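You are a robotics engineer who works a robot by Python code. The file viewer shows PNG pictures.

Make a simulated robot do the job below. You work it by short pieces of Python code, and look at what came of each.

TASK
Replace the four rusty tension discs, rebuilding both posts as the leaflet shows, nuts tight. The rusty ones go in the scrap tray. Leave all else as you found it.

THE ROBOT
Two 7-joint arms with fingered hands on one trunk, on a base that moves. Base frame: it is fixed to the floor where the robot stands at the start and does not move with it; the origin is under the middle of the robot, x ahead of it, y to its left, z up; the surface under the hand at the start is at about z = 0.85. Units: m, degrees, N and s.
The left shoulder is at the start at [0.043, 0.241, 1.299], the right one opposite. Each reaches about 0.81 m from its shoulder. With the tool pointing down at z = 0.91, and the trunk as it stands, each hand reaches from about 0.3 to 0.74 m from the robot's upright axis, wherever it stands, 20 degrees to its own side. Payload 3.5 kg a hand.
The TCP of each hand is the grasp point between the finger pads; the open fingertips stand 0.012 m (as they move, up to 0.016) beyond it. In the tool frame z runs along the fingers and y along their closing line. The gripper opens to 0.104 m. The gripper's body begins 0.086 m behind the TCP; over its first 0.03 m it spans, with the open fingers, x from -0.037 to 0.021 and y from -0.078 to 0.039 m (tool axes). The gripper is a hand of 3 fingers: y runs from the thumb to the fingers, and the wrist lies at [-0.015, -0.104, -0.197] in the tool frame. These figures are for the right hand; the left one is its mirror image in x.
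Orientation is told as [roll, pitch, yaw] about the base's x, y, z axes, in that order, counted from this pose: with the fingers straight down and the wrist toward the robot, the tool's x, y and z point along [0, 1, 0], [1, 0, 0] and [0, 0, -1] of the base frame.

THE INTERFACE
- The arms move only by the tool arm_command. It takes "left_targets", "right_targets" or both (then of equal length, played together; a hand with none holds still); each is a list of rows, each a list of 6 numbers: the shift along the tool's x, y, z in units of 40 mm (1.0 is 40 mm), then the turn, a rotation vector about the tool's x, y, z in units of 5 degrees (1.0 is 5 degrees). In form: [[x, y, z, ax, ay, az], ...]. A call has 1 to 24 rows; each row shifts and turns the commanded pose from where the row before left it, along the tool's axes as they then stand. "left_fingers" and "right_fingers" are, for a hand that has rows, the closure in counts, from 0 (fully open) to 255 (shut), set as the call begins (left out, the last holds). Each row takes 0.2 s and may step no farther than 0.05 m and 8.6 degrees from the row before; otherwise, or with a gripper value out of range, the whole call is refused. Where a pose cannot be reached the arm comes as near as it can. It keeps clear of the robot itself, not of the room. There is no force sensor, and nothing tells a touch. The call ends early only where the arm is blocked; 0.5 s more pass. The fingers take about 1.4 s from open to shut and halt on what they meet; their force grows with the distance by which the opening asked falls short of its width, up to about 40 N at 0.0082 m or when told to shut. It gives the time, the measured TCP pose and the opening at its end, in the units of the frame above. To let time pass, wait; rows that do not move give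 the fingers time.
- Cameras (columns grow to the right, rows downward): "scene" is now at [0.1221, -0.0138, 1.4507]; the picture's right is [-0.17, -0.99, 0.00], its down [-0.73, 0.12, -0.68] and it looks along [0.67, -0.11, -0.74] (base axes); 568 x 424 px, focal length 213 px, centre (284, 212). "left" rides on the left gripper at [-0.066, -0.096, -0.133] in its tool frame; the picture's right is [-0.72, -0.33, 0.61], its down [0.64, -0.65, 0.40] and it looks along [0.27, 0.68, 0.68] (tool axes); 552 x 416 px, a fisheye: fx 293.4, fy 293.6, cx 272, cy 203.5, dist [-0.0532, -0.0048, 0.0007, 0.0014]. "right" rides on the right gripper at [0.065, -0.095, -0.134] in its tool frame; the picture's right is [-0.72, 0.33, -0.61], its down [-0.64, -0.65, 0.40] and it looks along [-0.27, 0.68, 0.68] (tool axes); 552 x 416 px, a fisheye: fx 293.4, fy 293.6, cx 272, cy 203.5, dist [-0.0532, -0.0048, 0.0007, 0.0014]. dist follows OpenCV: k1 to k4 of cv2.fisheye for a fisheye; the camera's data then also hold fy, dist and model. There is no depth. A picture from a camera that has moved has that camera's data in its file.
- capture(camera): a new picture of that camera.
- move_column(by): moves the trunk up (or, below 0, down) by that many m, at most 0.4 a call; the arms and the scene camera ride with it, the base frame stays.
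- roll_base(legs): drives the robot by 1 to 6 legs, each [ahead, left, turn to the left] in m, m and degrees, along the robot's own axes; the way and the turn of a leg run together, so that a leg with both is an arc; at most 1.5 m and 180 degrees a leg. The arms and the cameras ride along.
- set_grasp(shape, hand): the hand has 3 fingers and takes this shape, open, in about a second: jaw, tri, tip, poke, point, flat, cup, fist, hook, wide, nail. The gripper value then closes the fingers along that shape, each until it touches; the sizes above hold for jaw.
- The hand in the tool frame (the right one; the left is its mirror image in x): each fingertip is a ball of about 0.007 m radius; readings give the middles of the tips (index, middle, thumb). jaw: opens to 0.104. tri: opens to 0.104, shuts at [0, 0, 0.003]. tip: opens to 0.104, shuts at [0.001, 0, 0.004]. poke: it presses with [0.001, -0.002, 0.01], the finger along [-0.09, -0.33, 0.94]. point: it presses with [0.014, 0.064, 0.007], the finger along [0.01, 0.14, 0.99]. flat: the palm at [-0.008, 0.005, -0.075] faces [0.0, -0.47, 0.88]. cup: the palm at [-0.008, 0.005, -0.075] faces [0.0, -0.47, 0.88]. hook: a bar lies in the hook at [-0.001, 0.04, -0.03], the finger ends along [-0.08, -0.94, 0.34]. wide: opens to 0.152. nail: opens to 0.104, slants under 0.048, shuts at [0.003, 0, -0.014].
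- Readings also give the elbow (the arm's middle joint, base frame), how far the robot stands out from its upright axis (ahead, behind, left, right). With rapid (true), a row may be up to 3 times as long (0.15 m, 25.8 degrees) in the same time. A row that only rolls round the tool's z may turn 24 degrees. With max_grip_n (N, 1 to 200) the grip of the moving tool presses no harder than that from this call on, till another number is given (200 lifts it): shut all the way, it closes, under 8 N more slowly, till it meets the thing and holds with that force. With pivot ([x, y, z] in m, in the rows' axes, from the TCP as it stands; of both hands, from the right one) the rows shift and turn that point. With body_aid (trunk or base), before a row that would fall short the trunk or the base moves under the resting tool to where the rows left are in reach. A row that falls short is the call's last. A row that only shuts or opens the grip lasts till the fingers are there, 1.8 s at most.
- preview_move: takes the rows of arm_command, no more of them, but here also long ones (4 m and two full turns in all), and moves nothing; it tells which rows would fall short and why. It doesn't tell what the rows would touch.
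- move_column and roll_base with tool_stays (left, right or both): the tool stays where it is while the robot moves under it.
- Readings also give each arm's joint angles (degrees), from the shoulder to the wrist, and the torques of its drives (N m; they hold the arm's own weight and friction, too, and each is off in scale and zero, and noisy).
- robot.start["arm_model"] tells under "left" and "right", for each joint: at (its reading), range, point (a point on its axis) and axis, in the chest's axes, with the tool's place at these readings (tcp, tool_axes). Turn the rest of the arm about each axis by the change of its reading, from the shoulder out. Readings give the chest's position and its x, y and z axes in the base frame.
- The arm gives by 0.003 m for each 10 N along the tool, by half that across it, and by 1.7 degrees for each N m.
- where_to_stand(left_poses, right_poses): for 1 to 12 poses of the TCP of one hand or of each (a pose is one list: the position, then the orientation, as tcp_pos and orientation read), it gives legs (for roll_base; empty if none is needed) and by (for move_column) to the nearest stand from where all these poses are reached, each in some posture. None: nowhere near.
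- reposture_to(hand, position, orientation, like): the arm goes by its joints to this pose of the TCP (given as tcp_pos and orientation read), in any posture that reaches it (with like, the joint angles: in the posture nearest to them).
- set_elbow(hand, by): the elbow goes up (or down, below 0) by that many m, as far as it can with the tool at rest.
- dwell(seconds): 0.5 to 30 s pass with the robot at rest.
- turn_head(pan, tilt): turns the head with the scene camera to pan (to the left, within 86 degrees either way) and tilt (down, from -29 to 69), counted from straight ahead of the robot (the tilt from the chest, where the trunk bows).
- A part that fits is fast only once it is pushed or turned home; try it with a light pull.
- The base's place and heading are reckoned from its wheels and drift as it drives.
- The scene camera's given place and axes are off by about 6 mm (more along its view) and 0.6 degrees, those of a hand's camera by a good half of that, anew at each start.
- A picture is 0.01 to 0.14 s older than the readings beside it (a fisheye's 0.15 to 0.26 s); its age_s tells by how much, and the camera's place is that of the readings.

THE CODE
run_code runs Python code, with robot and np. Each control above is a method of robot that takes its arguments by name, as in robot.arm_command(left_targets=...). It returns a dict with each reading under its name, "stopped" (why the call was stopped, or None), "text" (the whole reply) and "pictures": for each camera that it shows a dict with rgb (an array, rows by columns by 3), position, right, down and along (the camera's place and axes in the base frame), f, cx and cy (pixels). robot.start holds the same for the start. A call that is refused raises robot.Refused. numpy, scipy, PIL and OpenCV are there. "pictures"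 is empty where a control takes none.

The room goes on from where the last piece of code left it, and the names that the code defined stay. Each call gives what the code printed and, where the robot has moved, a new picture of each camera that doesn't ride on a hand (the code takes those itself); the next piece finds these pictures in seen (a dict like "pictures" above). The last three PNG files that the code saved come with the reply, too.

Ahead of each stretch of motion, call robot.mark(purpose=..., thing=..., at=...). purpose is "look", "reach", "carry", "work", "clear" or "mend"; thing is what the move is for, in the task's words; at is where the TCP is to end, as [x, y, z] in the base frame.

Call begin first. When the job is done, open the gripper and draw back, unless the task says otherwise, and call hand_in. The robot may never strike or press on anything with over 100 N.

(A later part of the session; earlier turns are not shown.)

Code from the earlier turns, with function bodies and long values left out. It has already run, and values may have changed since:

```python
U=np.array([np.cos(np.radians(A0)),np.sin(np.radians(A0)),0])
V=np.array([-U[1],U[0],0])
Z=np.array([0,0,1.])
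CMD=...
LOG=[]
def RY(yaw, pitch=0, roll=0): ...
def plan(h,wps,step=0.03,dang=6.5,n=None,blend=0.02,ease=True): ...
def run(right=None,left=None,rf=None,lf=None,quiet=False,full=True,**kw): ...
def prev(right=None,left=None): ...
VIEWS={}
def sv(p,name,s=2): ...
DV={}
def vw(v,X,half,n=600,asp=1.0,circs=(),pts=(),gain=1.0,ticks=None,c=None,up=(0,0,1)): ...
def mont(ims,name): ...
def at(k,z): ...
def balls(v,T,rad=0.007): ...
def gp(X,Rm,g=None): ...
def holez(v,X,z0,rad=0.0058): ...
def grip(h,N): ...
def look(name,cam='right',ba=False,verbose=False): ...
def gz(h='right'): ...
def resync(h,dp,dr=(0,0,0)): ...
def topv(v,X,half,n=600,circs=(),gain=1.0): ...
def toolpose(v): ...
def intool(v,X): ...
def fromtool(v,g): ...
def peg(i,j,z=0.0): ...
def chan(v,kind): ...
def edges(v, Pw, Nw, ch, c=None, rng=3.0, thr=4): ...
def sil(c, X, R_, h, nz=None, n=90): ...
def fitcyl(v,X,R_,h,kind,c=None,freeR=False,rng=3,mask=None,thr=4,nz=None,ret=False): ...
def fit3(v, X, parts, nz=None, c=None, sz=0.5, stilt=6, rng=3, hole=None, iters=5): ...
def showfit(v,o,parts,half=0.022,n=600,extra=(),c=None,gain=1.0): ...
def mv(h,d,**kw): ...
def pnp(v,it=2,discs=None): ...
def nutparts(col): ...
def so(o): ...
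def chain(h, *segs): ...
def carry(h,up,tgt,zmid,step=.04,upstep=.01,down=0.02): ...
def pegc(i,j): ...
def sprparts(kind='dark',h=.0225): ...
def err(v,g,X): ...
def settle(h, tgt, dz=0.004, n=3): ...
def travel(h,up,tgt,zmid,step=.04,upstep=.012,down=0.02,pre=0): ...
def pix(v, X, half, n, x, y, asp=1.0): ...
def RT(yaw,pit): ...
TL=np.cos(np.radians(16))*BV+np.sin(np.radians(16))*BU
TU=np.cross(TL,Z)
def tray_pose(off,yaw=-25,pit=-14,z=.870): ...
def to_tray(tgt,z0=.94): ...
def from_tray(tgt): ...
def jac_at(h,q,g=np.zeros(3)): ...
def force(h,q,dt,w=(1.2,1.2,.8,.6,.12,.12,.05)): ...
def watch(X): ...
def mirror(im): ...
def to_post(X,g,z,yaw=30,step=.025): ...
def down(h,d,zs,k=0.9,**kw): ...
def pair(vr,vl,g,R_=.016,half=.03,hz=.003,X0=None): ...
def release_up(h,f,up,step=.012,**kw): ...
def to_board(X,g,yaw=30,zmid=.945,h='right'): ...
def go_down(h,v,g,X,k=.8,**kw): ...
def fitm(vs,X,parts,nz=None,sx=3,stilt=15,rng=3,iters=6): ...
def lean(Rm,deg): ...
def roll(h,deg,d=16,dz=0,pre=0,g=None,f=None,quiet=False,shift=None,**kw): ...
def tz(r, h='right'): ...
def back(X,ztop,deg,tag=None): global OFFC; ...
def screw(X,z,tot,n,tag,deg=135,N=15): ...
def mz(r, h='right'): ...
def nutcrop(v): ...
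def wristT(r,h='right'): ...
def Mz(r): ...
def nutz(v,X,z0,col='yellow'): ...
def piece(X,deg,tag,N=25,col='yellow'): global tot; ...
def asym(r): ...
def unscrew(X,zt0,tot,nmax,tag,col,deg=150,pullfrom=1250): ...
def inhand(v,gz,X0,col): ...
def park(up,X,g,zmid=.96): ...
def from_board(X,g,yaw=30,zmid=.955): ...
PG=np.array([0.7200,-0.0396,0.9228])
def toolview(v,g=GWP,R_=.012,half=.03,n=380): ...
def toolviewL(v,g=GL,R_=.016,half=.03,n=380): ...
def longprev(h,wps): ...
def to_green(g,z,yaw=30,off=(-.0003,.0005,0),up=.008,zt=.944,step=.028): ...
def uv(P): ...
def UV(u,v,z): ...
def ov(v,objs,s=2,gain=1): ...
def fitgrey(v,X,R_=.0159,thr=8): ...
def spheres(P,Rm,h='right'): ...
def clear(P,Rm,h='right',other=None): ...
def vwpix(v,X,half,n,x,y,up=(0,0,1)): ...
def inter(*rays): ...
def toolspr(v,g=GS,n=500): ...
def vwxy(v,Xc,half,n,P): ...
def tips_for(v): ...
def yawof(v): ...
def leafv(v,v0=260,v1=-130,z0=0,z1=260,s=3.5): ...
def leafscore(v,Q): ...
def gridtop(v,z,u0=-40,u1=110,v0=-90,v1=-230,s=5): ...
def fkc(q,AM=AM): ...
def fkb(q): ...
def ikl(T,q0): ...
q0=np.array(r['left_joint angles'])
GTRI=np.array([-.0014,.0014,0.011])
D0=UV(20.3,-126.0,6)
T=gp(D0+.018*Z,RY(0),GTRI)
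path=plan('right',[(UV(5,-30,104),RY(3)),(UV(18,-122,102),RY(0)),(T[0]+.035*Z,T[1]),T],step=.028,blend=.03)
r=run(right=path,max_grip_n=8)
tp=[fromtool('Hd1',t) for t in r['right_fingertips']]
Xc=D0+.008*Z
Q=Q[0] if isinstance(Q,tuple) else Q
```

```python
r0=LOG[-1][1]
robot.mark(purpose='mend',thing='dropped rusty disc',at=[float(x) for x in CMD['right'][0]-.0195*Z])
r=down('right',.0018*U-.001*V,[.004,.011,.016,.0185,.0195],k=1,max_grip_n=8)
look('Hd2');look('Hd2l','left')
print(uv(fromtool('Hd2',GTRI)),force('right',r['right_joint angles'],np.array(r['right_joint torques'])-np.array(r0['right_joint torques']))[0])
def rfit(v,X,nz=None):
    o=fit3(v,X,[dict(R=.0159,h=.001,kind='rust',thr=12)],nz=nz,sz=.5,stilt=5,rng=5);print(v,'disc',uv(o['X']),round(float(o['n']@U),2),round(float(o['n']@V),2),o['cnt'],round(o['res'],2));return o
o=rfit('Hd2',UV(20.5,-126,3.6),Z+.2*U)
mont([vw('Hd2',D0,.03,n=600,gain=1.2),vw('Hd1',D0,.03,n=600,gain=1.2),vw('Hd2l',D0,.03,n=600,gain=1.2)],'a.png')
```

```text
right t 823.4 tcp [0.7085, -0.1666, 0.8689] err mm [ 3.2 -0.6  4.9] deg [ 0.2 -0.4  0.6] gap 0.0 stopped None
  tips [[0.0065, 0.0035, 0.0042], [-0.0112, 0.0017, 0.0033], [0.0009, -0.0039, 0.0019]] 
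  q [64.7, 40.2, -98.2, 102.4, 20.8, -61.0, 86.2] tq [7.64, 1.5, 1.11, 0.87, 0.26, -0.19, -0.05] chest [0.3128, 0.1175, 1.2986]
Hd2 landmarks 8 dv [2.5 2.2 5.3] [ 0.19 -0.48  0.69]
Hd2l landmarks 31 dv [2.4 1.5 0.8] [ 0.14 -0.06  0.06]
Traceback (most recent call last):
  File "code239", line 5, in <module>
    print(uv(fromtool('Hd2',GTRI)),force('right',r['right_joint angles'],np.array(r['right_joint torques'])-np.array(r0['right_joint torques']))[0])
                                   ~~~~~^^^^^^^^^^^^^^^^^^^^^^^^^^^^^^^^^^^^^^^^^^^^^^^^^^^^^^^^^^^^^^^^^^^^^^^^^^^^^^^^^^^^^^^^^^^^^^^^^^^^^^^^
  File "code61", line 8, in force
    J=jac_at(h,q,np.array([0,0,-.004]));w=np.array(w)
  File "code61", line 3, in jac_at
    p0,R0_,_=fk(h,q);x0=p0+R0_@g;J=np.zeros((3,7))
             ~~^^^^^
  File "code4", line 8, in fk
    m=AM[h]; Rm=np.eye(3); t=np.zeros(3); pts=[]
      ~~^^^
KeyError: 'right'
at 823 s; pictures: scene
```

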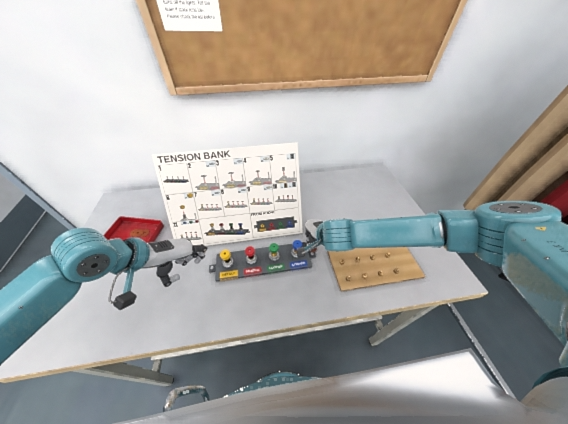

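```python
AM=robot.start['arm_model']
import types
mine={'CP','CA','lo','hi','names','cand','out','res','path','T','g','X','P','Rm','wps','o','m','z','v','F','Q','q0','ck','tp','sh','L2','Xc','D0','s','c','r','r0','v0','i','a','R2','tips','yaw','u_','v_','col'}
for n_,f_ in list(globals().items()):
    if isinstance(f_,types.FunctionType) and f_.__code__.co_filename.startswith('code'):
        import dis
        used={i_.argval for i_ in dis.get_instructions(f_) if i_.opname=='LOAD_GLOBAL'}&mine
        if used: print(n_,used)
print(uv(fromtool('Hd2',GTRI)),force('right',r['right_joint angles'],np.array(r['right_joint torques'])-np.array(r0['right_joint torques']))[0])
def rfit(v,X,nz=None):
    o=fit3(v,X,[dict(R=.0159,h=.001,kind='rust',thr=12)],nz=nz,sz=.5,stilt=5,rng=5);print(v,'disc',uv(o['X']),round(float(o['n']@U),2),round(float(o['n']@V),2),o['cnt'],round(o['res'],2));return o
o=rfit('Hd2',UV(20.5,-126,3.6),Z+.2*U)
mont([vw('Hd2',D0,.03,n=600,gain=1.2),vw('Hd1',D0,.03,n=600,gain=1.2),vw('Hd2l',D0,.03,n=600,gain=1.2)],'a.png')
```

```text
fkb {'CP', 'CA'}
ikl {'lo', 'hi'}
[  24.  -124.1    9.8] [-0.3747 -0.1834  7.5865]
Hd2 disc [  22.  -126.5    3.5] 0.12 -0.03 [40] 0.18
at 823 s; pictures: a.png
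```

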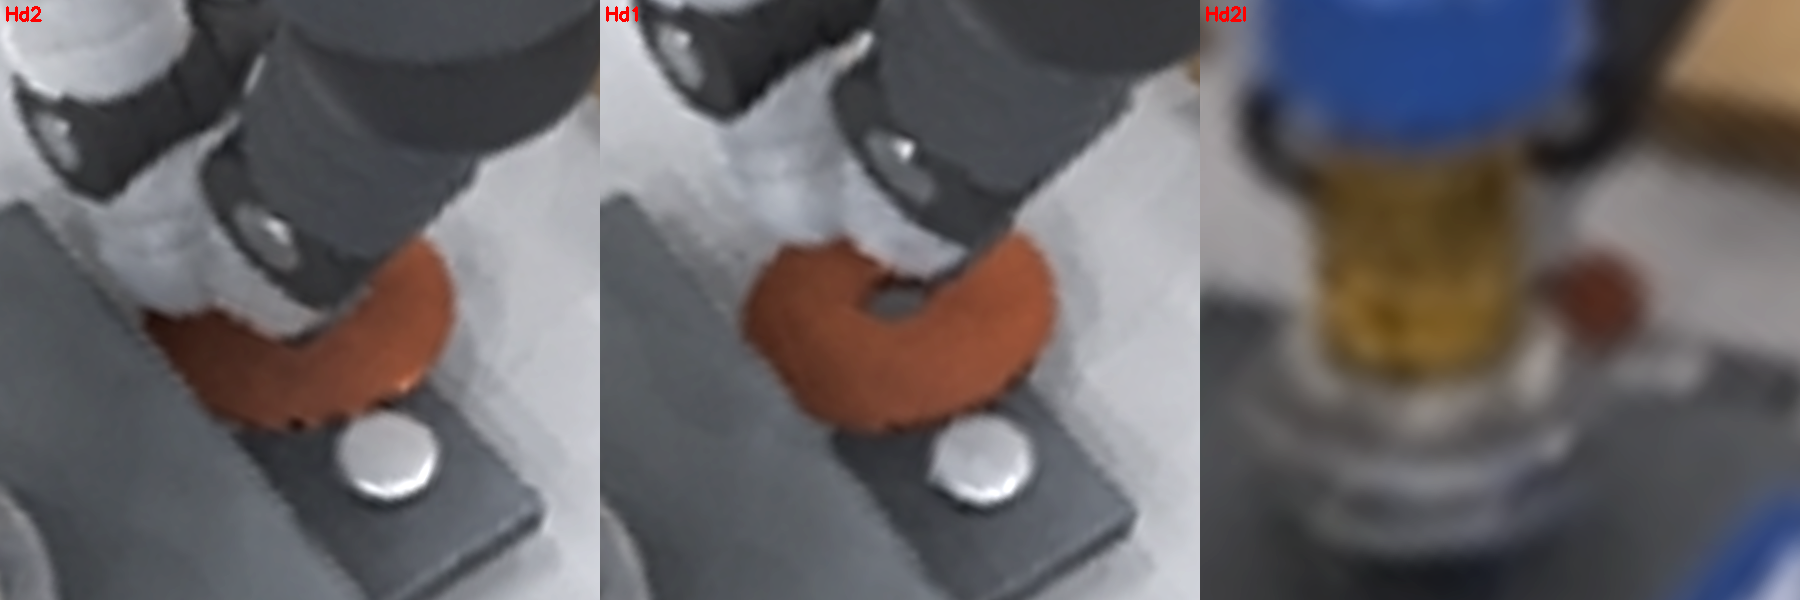

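```python
P,Rm=CMD['right'];P=P.copy()
st=[(1.5,-3,0),(4,-9,-.5),(5,-16,-1.2),(3,-22,-1.4),(0,-24.5,-1.4)]
rows=[(P+(a*U+b*V+c_*Z)*1e-3,Rm) for a,b,c_ in st]
robot.mark(purpose='mend',thing='dropped rusty disc',at=[float(x) for x in rows[-1][0]])
r=run(right=rows,max_grip_n=8)
look('Hd3');look('Hd3l','left')
print(uv(fromtool('Hd3',GTRI)),force('right',r['right_joint angles'],np.array(r['right_joint torques'])-np.array(r0['right_joint torques']))[0])
X=at(fromtool('Hd3',GTRI)-.002*U-.002*V,.8495)
o=rfit('Hd3',X)
mont([vw('Hd3',X,.04,n=600,gain=1.2),gridtop('Hd3',0,-70,60,-90,-200),vw('Hd3l',X,.04,n=600,gain=1.2)],'a.png')
```

```text
right t 824.8 tcp [0.7004, -0.1892, 0.8654] err mm [1.9 0.4 2.8] deg [ 0.1 -0.3  0.6] gap 0.0 stopped None
  tips [[0.0062, 0.0049, 0.0037], [-0.0118, 0.0009, 0.0027], [0.0001, -0.0049, 0.0031]] 
  q [65.0, 43.7, -99.5, 102.6, 20.5, -57.7, 85.9] tq [8.61, 2.33, 2.46, 1.97, -0.06, -0.23, 0.05] chest [0.3148, 0.1174, 1.3006]
Hd3 landmarks 5 dv [2.3 1.6 2.4] [0.13 0.08 0.6 ]
Hd3l landmarks 31 dv [2.7 1.4 0.5] [ 0.14 -0.02  0.05]
[  23.9 -149.2    5.5] [-0.7602 -1.5139  1.8019]
Hd3 disc [  18.3 -147.7    0.6] -0.03 -0.03 [55] 0.17
at 825 s; pictures: scene, a.png
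```

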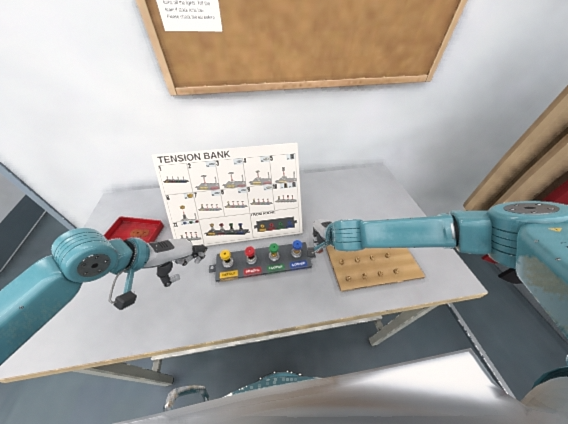

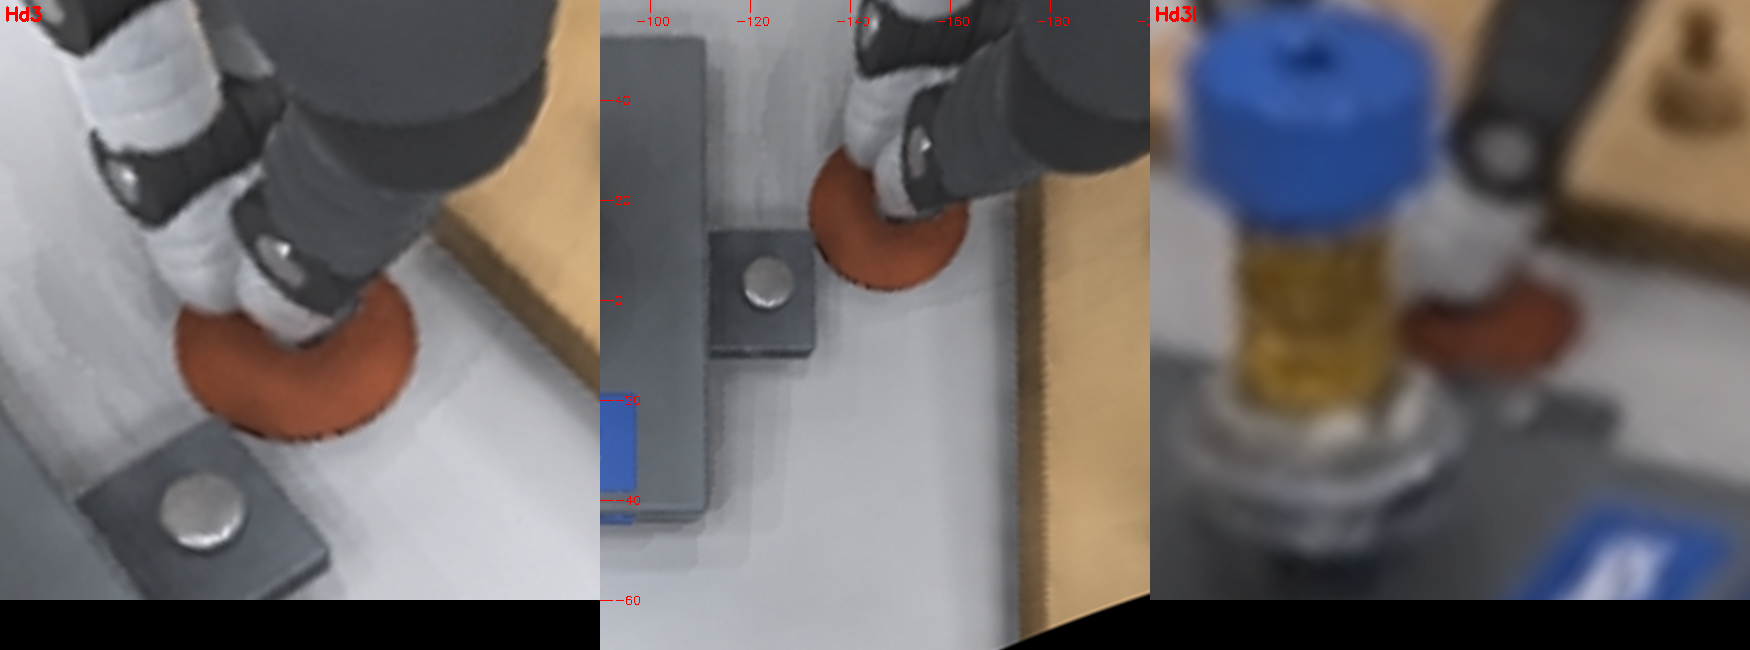

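```python
P,Rm=CMD['right'];P=P.copy()
st=[(-2,-2,-.6),(-9,-3.2,-.9),(-20,-3.4,-.9),(-32,-3.4,-.9),(-44,-3,-.9),(-55,0,-.9),(-66,4,-.9),(-74,7,-.9),(-77,8,-.9)]
rows=[(P+(a*U+b*V+c_*Z)*1e-3,Rm) for a,b,c_ in st]
robot.mark(purpose='mend',thing='dropped rusty disc',at=[float(x) for x in rows[-1][0]])
r=run(right=rows,max_grip_n=8)
look('Hd4');look('Hd4l','left')
print(uv(fromtool('Hd4',GTRI)),force('right',r['right_joint angles'],np.array(r['right_joint torques'])-np.array(r0['right_joint torques']))[0])
X=at(fromtool('Hd4',GTRI)-.004*U,.8495)
o=rfit('Hd4',X)
mont([vw('Hd4',X,.04,n=600,gain=1.2),gridtop('Hd4',0,-100,40,-90,-200),vw('Hd4l',X,.04,n=600,gain=1.2)],'a.png')
```

```text
right t 827.1 tcp [0.6258, -0.1616, 0.866] err mm [-0.9 -0.9  4.3] deg [ 0.1 -0.3  0.6] gap 0.0 stopped None
  tips [[0.0056, 0.0042, 0.0043], [-0.0112, 0.0013, 0.0029], [-0.0011, -0.0043, 0.0019]] 
  q [59.8, 48.5, -101.4, 118.2, 10.9, -67.7, 93.4] tq [7.81, 2.34, 1.93, 2.77, 0.12, -0.09, 0.03] chest [0.3142, 0.1175, 1.301]
Hd4 landmarks 10 dv [ 1.6 -0.2  3.3] [ 0.2  -0.16  0.65]
Hd4l landmarks 30 dv [2.8 1.4 0.7] [ 0.14 -0.04  0.05]
[ -53.3 -143.2    5.5] [-0.6943 -3.3763  0.0627]
Hd4 disc [ -59.  -142.     0.7] -0.02 -0.03 [55] 0.18
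at 827 s; pictures: scene, a.png
```

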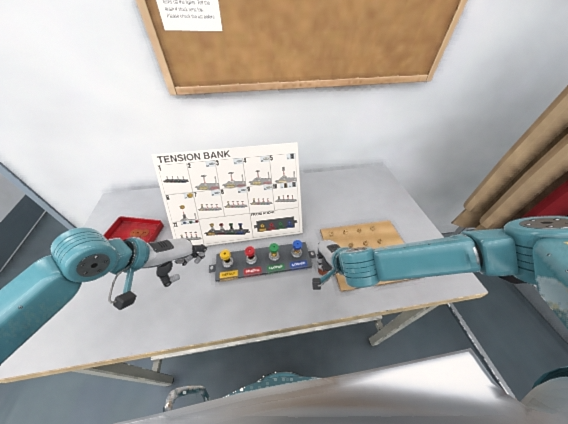

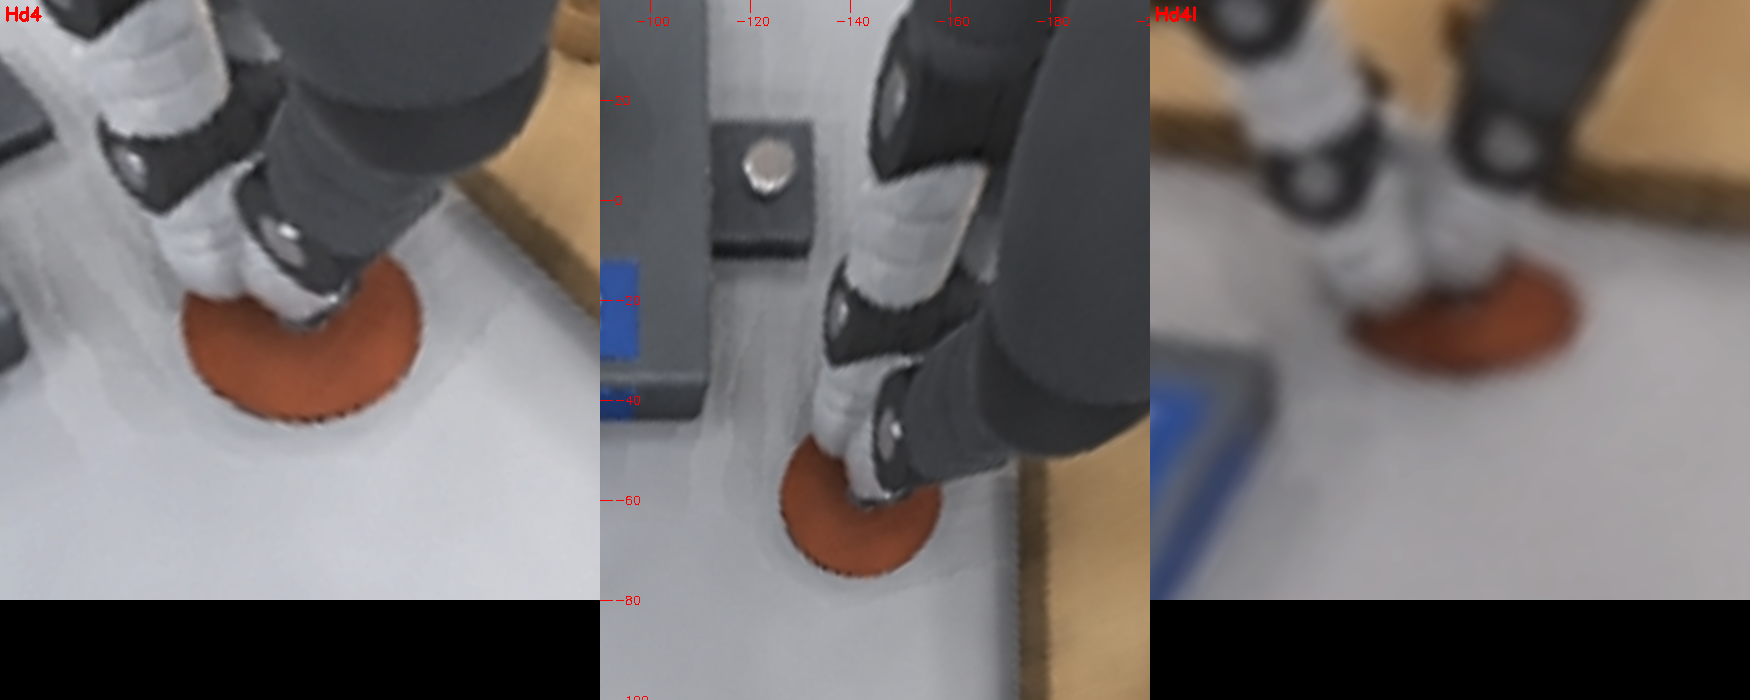

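```python
RD=at(o['X'],.8490);print(RD,uv(RD))
for v in ['Lm1','Lm2','Lm3','Lm4','Lm5','Lm6','Lt2']:
    P,Rm=toolpose(v);print(v,VIEWS[v]['cmd'][0],yawof(v),uv(P),(DV[v][:3]*1e3).round(1) if v in DV else None)
for i,(c,r_) in enumerate(LOG):
    if c['left'][0][2]<.856: print(i,uv(c['left'][0]),r_.get('left_fingertips'),r_.get('left_opening',r_.get('left_gap')),r_.get('left_tcp_pos'),r_.get('left_joint torques'))
print([k for k in LOG[-1][1]])
mont([vw(v,fromtool(v,(0,0,-.005)),.04,n=400) for v in ['Lm3','Lm4','Lm5','Lm6']],'a.png')
```

```text
[ 0.6241 -0.1598  0.849 ] [ -59.  -142.     0.5]
Lm1 [0.8052 0.2262 0.925 ] -30 [  8.9 280.4  77.5] [0.7 1.2 1. ]
Lm2 [0.828  0.2216 0.872 ] -30 [ 34.2 281.   24.6] [ 2.4 -0.5  1.1]
Lm3 [0.8268 0.2222 0.842 ] -30 [ 32.5 281.9  -4.8] [2.1 0.3 1.7]
Lm4 [0.8268 0.2222 0.842 ] -30 [ 32.8 281.8  -4.8] [2.4 0.1 1.7]
Lm5 [0.8268 0.2222 0.866 ] -30 [ 31.6 282.3  17.1] [ 1.3  0.9 -0.4]
Lm6 [0.8268 0.2222 0.866 ] -30 [ 31.7 282.6  18. ] [1.6 1.1 0.5]
Lt2 [1.019  0.3595 0.8684] -13 [177.4 466.   19.9] None
56 [ 30.5 281.1  -6.5] [[-0.0014, 0.0277, -0.0143], [0.0094, -0.0038, -0.0468], [-0.0015, -0.029, -0.0154]] None [0.8281, 0.2211, 0.8436] [7.38, 3.41, 2.48, 3.84, 0.15, 0.28, 0.02]
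57 [ 30.5 281.1  -6.5] [[-0.0024, 0.0208, -0.0148], [0.0094, -0.0038, -0.0468], [-0.0007, -0.0244, -0.0151]] None [0.828, 0.221, 0.8434] [6.82, 3.4, 2.23, 4.14, 0.01, 0.15, 0.04]
248 [-115.3  106.1    3.8] [[-0.0037, 0.0096, -0.0148], [0.01, -0.0041, -0.047], [-0.0032, -0.0104, -0.0151]] None [0.6403, 0.0953, 0.8525] [1.68, 0.08, 0.73, 5.26, -0.38, 0.6, 0.03]
249 [-115.3  106.1    3.8] [[-0.0037, 0.0096, -0.0148], [0.01, -0.0041, -0.047], [-0.0032, -0.0104, -0.0151]] None [0.64, 0.0953, 0.8525] [2.37, -0.27, 0.65, 5.32, -0.37, 0.55, 0.01]
250 [-115.3  106.1    3.8] [[-0.0037, 0.0096, -0.0148], [0.01, -0.0041, -0.047], [-0.0032, -0.0104, -0.0151]] None [0.6402, 0.0953, 0.8525] [2.38, -0.15, 0.63, 5.46, -0.33, 0.49, 0.0]
251 [-115.3  106.1    3.8] [[-0.0037, 0.0096, -0.0148], [0.01, -0.0041, -0.047], [-0.0032, -0.0104, -0.0151]] None [0.6402, 0.0953, 0.8525] [2.02, -0.16, 0.53, 5.55, -0.35, 0.52, 0.03]
252 [-115.3  106.1    3.8] [[-0.0037, 0.0096, -0.0148], [0.01, -0.0041, -0.047], [-0.0032, -0.0104, -0.0151]] None [0.6402, 0.0953, 0.8526] [2.18, -0.2, 0.28, 5.51, -0.34, 0.57, 0.01]
253 [-115.3  106.1    3.8] [[-0.0037, 0.0096, -0.0148], [0.01, -0.0041, -0.047], [-0.0032, -0.0104, -0.0151]] None [0.6402, 0.0953, 0.8525] [2.25, -0.28, 0.4, 5.64, -0.35, 0.55, 0.02]
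254 [-115.3  106.1    3.8] [[-0.0037, 0.0096, -0.0148], [0.01, -0.0041, -0.047], [-0.0032, -0.0104, -0.0151]] None [0.6403, 0.0953, 0.8525] [2.26, -0.15, 0.59, 5.48, -0.32, 0.51, -0.02]
255 [-115.3  106.1    3.8] [[-0.0037, 0.0096, -0.0148], [0.01, -0.0041, -0.047], [-0.0032, -0.0104, -0.0151]] None [0.6403, 0.0953, 0.8525] [2.25, -0.54, 0.49, 5.63, -0.31, 0.52, 0.0]
['stopped', 'text', 't', 'left_tcp_pos', 'left_orientation', 'left_finger_gap', 'left_shape', 'left_fingertips', 'left_joint angles', 'left_joint torques', 'left_elbow', 'right_tcp_pos', 'right_orientation', 'right_finger_gap', 'right_shape', 'right_fingertips', 'right_joint angles', 'right_joint torques', 'right_elbow', "right joints allow a turn about the tool's z of", 'trunk travel left (down, up)', 'robot x, y, heading', 'stands out', 'chest position', 'chest axes', 'head pan, tilt']
at 827 s; pictures: a.png
```

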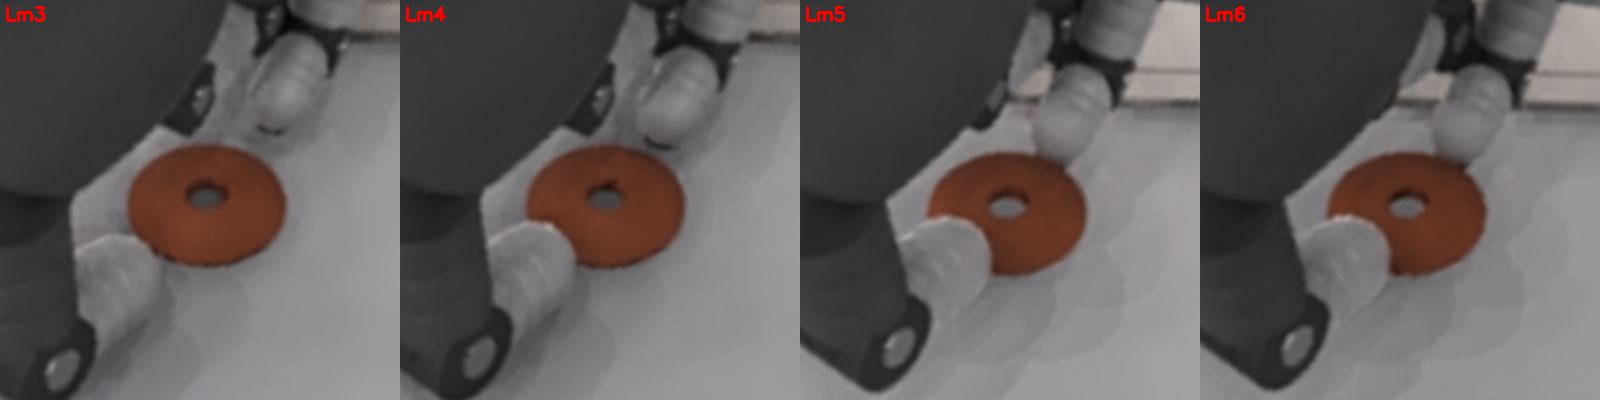

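```python
for v in ('Lm3','Lm5'):
    X=fromtool(v,(-.002,-.001,-.005));o=rfit(v,X);print((intool(v,o['X'])*1e3).round(1))
RPARK=(UV(-110,-370,150),RY(40))
GTP=np.array([-.0015,-.001,-.0055])
TP=gp(RD,RY(-20),GTP);print(uv(TP[0]),ikl(TP,q0) if 0 else '')
P=CMD['right'][0].copy()
lift=[(P+z_*Z,CMD['right'][1]) for z_ in (.004,.012,.026)]
robot.mark(purpose='clear',thing='dropped rusty disc',at=[float(x) for x in RPARK[0]])
r=run(right=lift,max_grip_n=8,quiet=True)
look('Hd5');o=rfit('Hd5',RD);RD=at(o['X'],.849);TP=gp(RD,RY(-20),GTP)
rp=plan('right',[(at(P-.01*V,.945),RY(5)),RPARK],step=.035,blend=.05)
lp=plan('left',[(UV(-75,40,115),RY(-35)),(at(TP[0]-.006*U+.01*V,.945),RY(-22)),(TP[0]+.028*Z,TP[1])],step=.03,blend=.06)
N=max(len(rp),len(lp));print(len(rp),len(lp))
print([(clear(*lp[min(i,len(lp)-1)],'left',other=rp[min(i,len(rp)-1)])[:4]) for i in range(N)])
prev(right=rp,left=lp)
mont([vw('Hd5',RD,.04,n=600,gain=1.2)],'a.png')
```

```text
Lm3 disc [ 33.1 280.8  -0.5] 0.03 0.0 [86] 0.19
[-0.7  1.1 -4.3]
Lm5 disc [ 29.6 281.2  21.6] 0.03 0.06 [69] 0.2
[-1.9 -1.1 -4.6]
[ -57.6 -140.9   -5. ] 
Hd5 landmarks 13 dv [0.2 1.3 0.9] [ 0.08 -0.35  0.62]
Hd5 disc [ -61.5 -141.6    0.1] 0.03 -0.02 [86] 0.14
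11 17
[[57, 102, 112, 240], [50, 102, 112, 231], [50, 103, 114, 231], [57, 105, 115, 237], [53, 106, 116, 243], [56, 108, 117, 249], [64, 108, 117, 249], [64, 107, 116, 249], [62, 105, 114, 251], [49, 101, 112, 247], [44, 98, 108, 232], [48, 95, 106, 207], [56, 89, 99, 186], [55, 77, 84, 170], [46, 57, 59, 163], [44, 42, 37, 160], [45, 37, 28, 159]]
every row is in reach
left fingertips at the last pose, as now bent (base frame): [[0.647, -0.176, 0.885], [0.627, -0.148, 0.918], [0.6, -0.142, 0.886]]
right fingertips at the last pose, as now bent (base frame): [[0.515, -0.36, 0.996], [0.52, -0.376, 0.997], [0.51, -0.37, 0.998]]
at 828 s; pictures: scene, a.png
```

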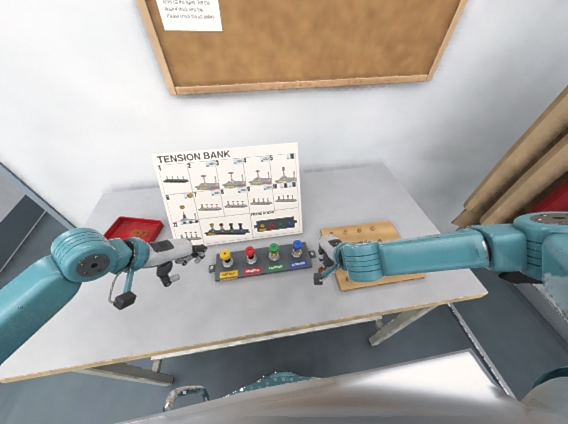

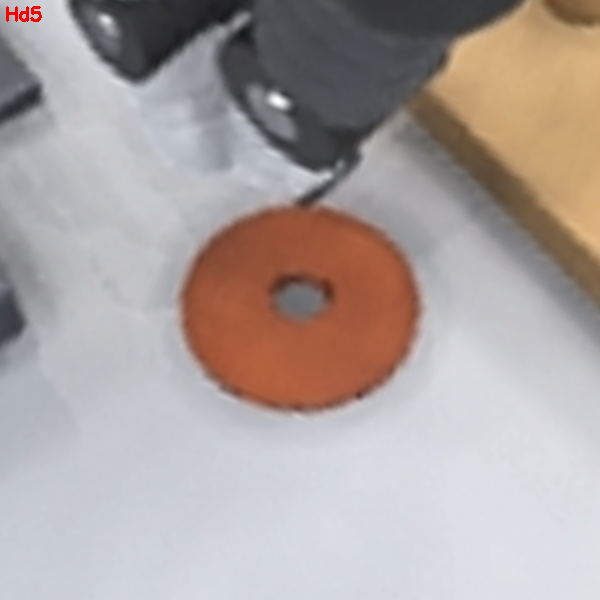

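```python
robot.mark(purpose='reach',thing='dropped rusty disc',at=[float(x) for x in lp[-1][0]])
r=run(right=rp,left=lp,rf=0,lf=150,max_grip_n=20)
look('Hl1','left');look('Hl1r')
print(uv(toolpose('Hl1')[0]))
o=rfit('Hl1',RD);print((intool('Hl1',o['X'])*1e3).round(1))
sv(VIEWS['Hl1'],'a.png',2);sv(VIEWS['Hl1r'],'b.png',2)
```

```text
right t 831.9 tcp [0.5157, -0.3662, 0.9982] err mm [ 3.4 -1.3 -0.3] deg [-0.1 -0.1  0.3] gap 0.0968 stopped None
  tips [[0.0058, 0.0581, 0.0027], [-0.0115, 0.0583, 0.0048], [0.0, -0.0596, 0.0006]] 
  q [79.4, 99.3, -98.4, 115.9, 104.5, -35.9, -36.7] tq [3.82, 3.43, 3.9, 0.48, 0.41, 0.31, 0.07] chest [0.3141, 0.1175, 1.3012]
left t 831.9 tcp [0.6246, -0.1575, 0.8711] err mm [ 1.1  0.7 -0.4] deg [-0.  -0.2  0. ] gap 0.042 stopped None
  tips [[-0.0011, 0.0289, -0.0147], [0.01, -0.0041, -0.047], [-0.0013, -0.0289, -0.0152]] 
  q [48.7, -13.5, -85.7, 69.7, 9.7, -72.1, 68.2] tq [8.54, -5.27, 3.58, 4.19, -0.65, 0.26, 0.02] chest [0.3141, 0.1175, 1.3012]
Hl1 landmarks 6 dv [1.9 2.  1. ] [-0.03  0.11  0.01]
Hl1r landmarks 15 dv [ 2.3  0.  -0.5] [-0.04 -0.21  0.22]
[ -58.8 -138.2   24. ]
Hl1 disc [ -61.4 -141.4    0.3] 0.04 0.01 [73] 0.12
[-3.8 -1.3 23.7]
at 833 s; pictures: scene, a.png, b.png
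```

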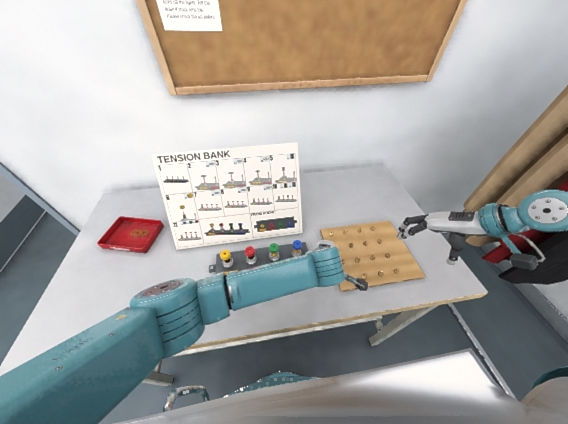

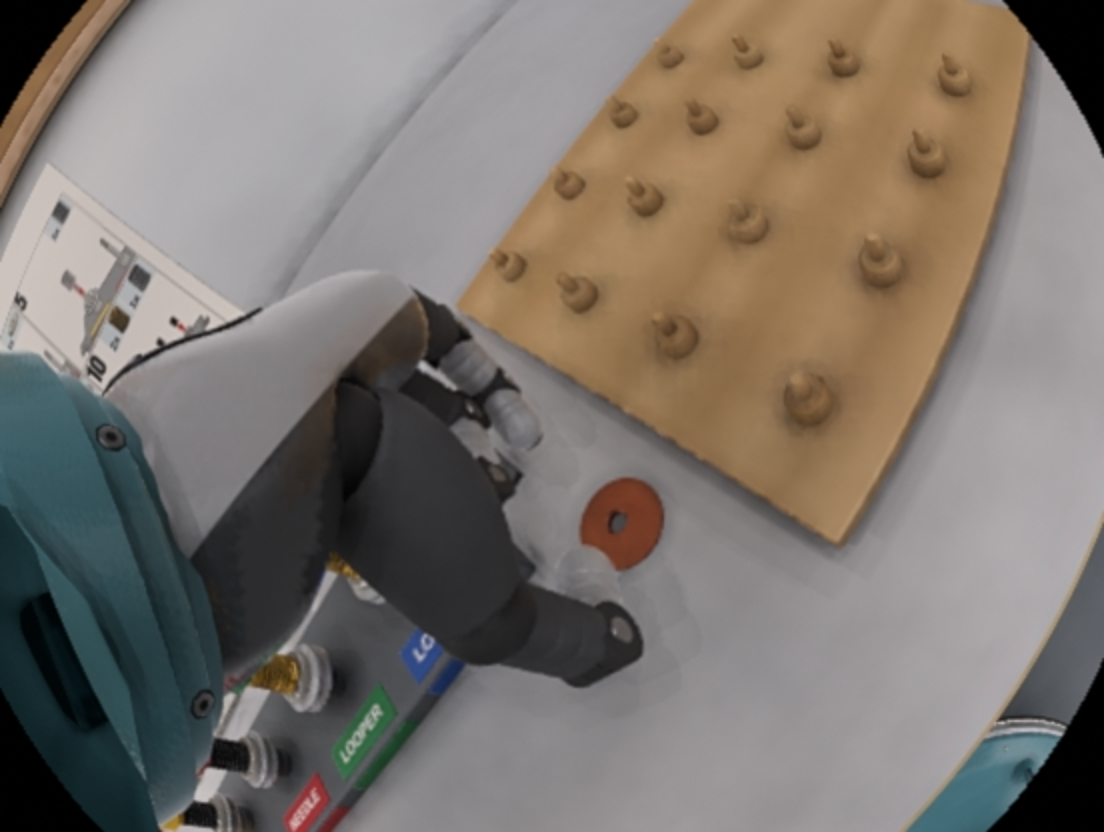

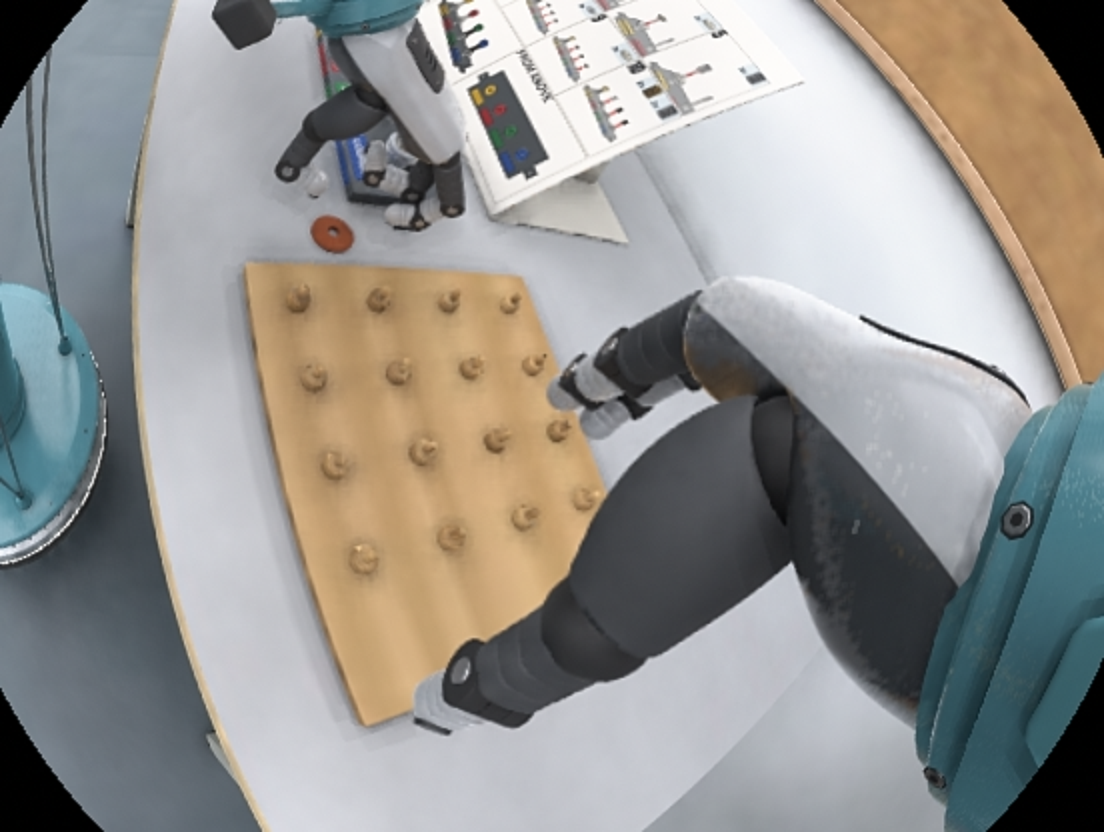

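```python
r0=LOG[-1][1];Rm=CMD['left'][1]
d=Rm@np.array([-.0021,-.0004,0])
robot.mark(purpose='reach',thing='dropped rusty disc',at=[float(x) for x in CMD['left'][0]+d-.029*Z])
r=down('left',d,[.005,.015,.023,.0272,.029],k=1,max_grip_n=20)
look('Hl2','left');look('Hl2r')
print(uv(toolpose('Hl2')[0]),force('left',r['left_joint angles'],np.array(r['left_joint torques'])-np.array(r0['left_joint torques']))[0])
o=rfit('Hl2',RD);print((intool('Hl2',o['X'])*1e3).round(1))
mont([vw('Hl2',fromtool('Hl2',(0,0,-.005)),.04,n=600),vw('Lm3',fromtool('Lm3',(0,0,-.005)),.04,n=600),vw('Hl2r',RD,.045,n=600)],'a.png')
```

```text
left t 835.0 tcp [0.624, -0.1602, 0.8437] err mm [ 2.  -0.6  1.2] deg [-0.2 -0.2 -0.1] gap 0.0424 stopped None
  tips [[-0.001, 0.0286, -0.0143], [0.01, -0.0041, -0.047], [-0.0013, -0.0289, -0.0152]] 
  q [46.4, -15.1, -86.7, 63.5, 7.5, -66.9, 68.9] tq [6.96, -5.32, 2.41, 2.72, -0.25, 0.19, 0.05] chest [0.3138, 0.1177, 1.3013]
Hl2 landmarks 7 dv [1.4 0.5 2.6] [-0.11 -0.03 -0.09]
Hl2r landmarks 15 dv [ 1.9  0.6 -0.1] [-0.06 -0.17  0.17]
[ -59.9 -141.5   -3.4] [-1.0049  0.9235  5.7203]
Hl2 disc [ -61.9 -142.     0.1] 0.02 0.02 [76] 0.12
[-1.1 -1.7 -3.5]
at 837 s; pictures: scene, a.png
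```

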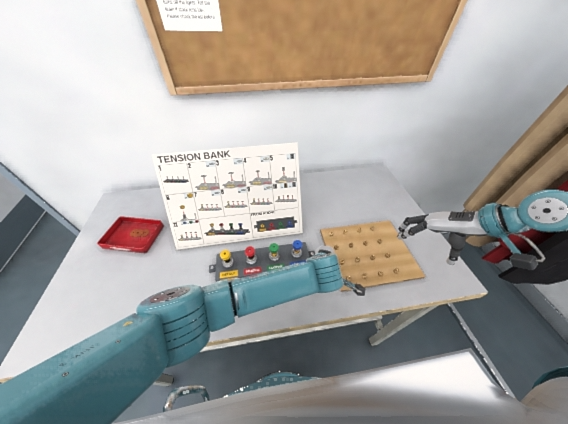

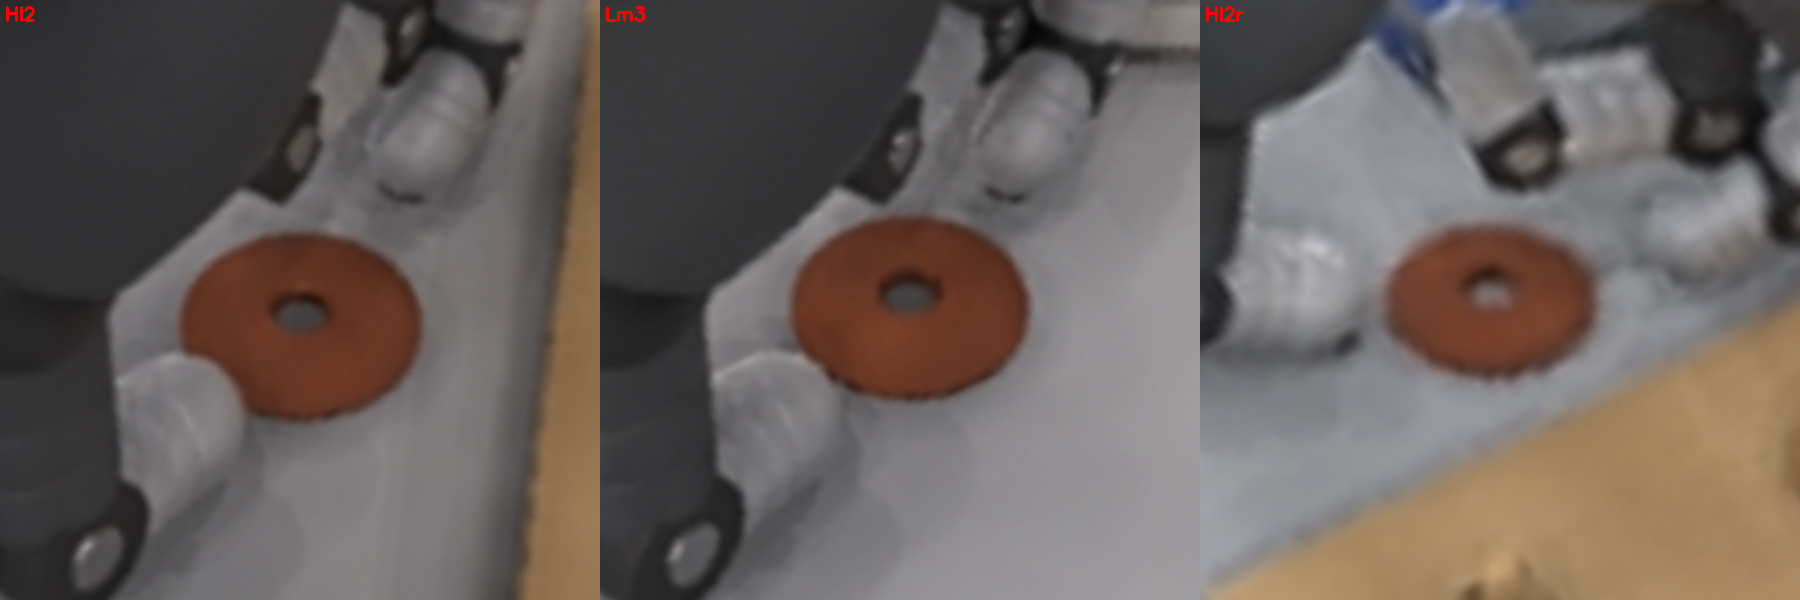

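```python
P,Rm=CMD['left'];P=P.copy()
robot.mark(purpose='reach',thing='dropped rusty disc',at=[float(x) for x in P-.0005*Z])
r=run(left=[(P-.0005*Z,Rm)]*6,lf=255,max_grip_n=4)
look('Hl3','left');look('Hl3r')
o=rfit('Hl3',RD);print((intool('Hl3',o['X'])*1e3).round(1))
mont([vw('Hl3',fromtool('Hl3',(0,0,-.005)),.04,n=600),vw('Lm4',fromtool('Lm4',(0,0,-.005)),.04,n=600),vw('Hl3r',RD,.045,n=600)],'a.png')
```

```text
left t 838.5 tcp [0.6244, -0.1603, 0.8438] err mm [ 2.4 -0.7  1.8] deg [-0.3 -0.2 -0.1] gap 0.0257 stopped None
  tips [[-0.0019, 0.0204, -0.0145], [0.0086, -0.0047, -0.0518], [-0.0021, -0.023, -0.0145]] 
  q [46.4, -15.1, -86.7, 63.4, 7.5, -66.8, 68.9] tq [6.66, -4.86, 2.22, 3.03, -0.13, 0.11, 0.03] chest [0.3139, 0.1178, 1.3013]
Hl3 landmarks 0 dv [0. 0. 0.] [0. 0. 0.]
Hl3r landmarks 15 dv [ 1.9  0.6 -0.1] [-0.06 -0.18  0.17]
Hl3 disc [ -63.7 -144.8    0.1] 0.04 0.05 [70] 0.25
[-3.1 -1.6 -6.6]
at 840 s; pictures: scene, a.png
```

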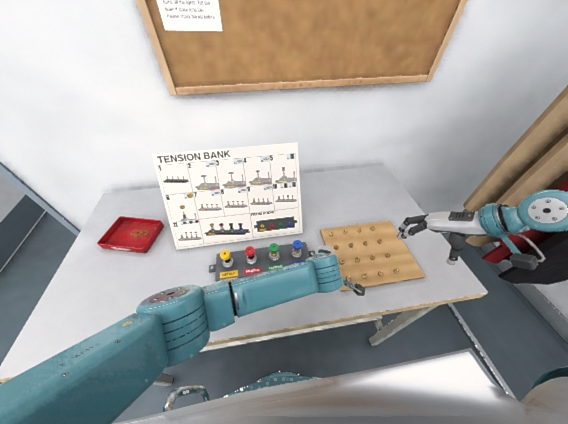

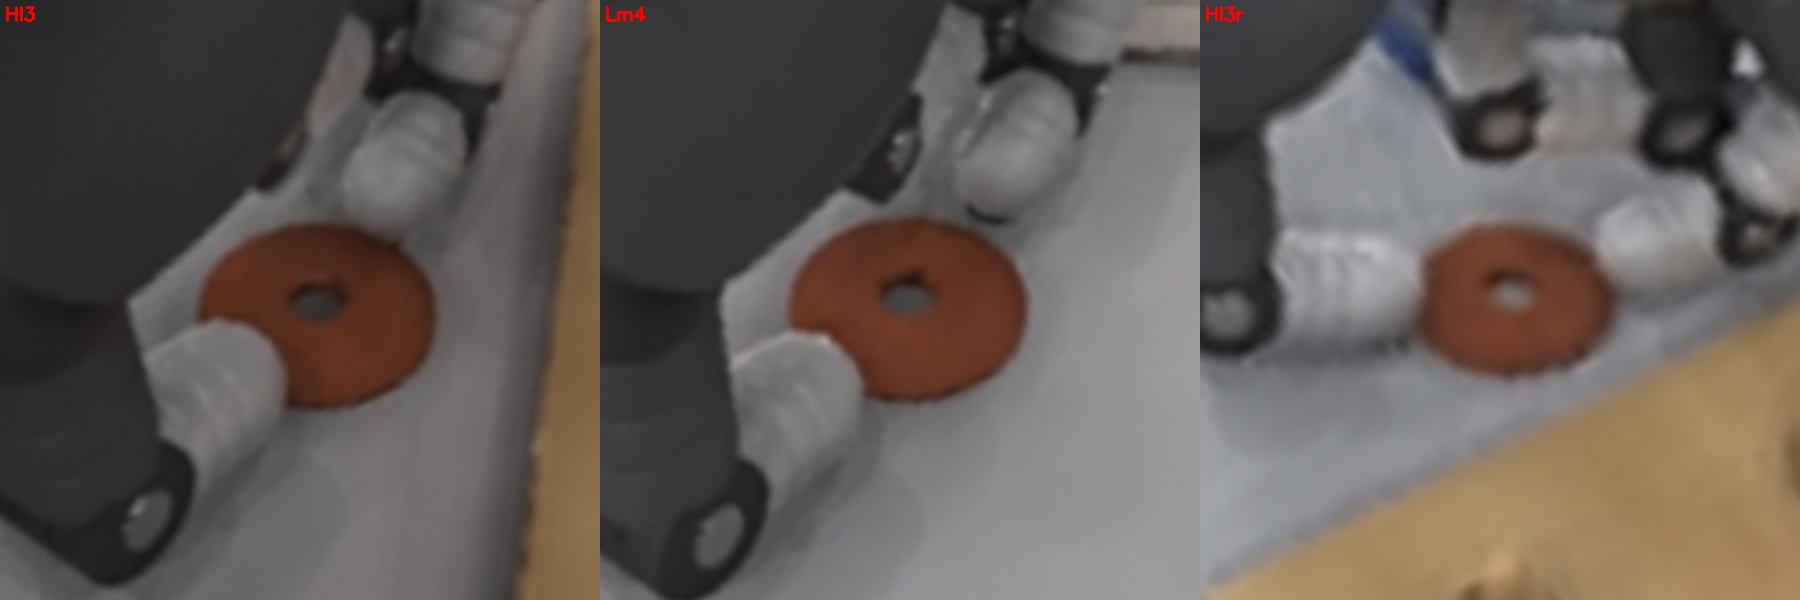

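```python
P,Rm=CMD['left'];P=P.copy()
TT=tray_pose(.022,-13,-15,.873)
robot.mark(purpose='carry',thing='rusty disc',at=[float(x) for x in TT[0]])
r=run(left=[(P+z_*Z,Rm) for z_ in (.002,.006,.013,.021,.028,.031)],lf=255,max_grip_n=4)
look('Hl4','left');look('Hl4r')
X=fromtool('Hl4',(-.002,-.001,-.005));o=rfit('Hl4',X);print((intool('Hl4',o['X'])*1e3).round(1))
mont([vw('Hl4',X,.04,n=600),vw('Lm5',fromtool('Lm5',(-.002,-.001,-.005)),.04,n=600),vw('Hl4r',X,.045,n=600)],'a.png')
print(TL,TU,uv(TT[0]),[v for v in VIEWS if v.startswith('Lt') or 'tray' in v.lower()])
```

```text
left t 841.6 tcp [0.6226, -0.1591, 0.8724] err mm [ 0.6  0.5 -0.6] deg [-0.1 -0.  -0.1] gap 0.0249 stopped None
  tips [[-0.0017, 0.0187, -0.013], [0.0093, -0.003, -0.0553], [-0.0014, -0.0216, -0.0153]] 
  q [47.9, -14.0, -84.8, 69.6, 8.9, -72.4, 67.5] tq [9.49, -6.2, 3.85, 4.09, -0.54, 0.16, -0.06] chest [0.3141, 0.1175, 1.3012]
Hl4 landmarks 6 dv [1.8 1.8 0.7] [-0.1   0.08 -0.09]
Hl4r landmarks 14 dv [ 1.8  0.5 -0.2] [-0.05 -0.16  0.14]
Hl4 disc [ -61.1 -142.    29.8] 0.03 -0.0 [70] 0.2
[-2.2 -0.5 -4.6]
[0.5248 0.8512 0.    ] [ 0.8512 -0.5248  0.    ] [182.  482.4  20.9] ['Lt1', 'Lt2', 'Lt3', 'Lt4']
at 843 s; pictures: scene, a.png
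```

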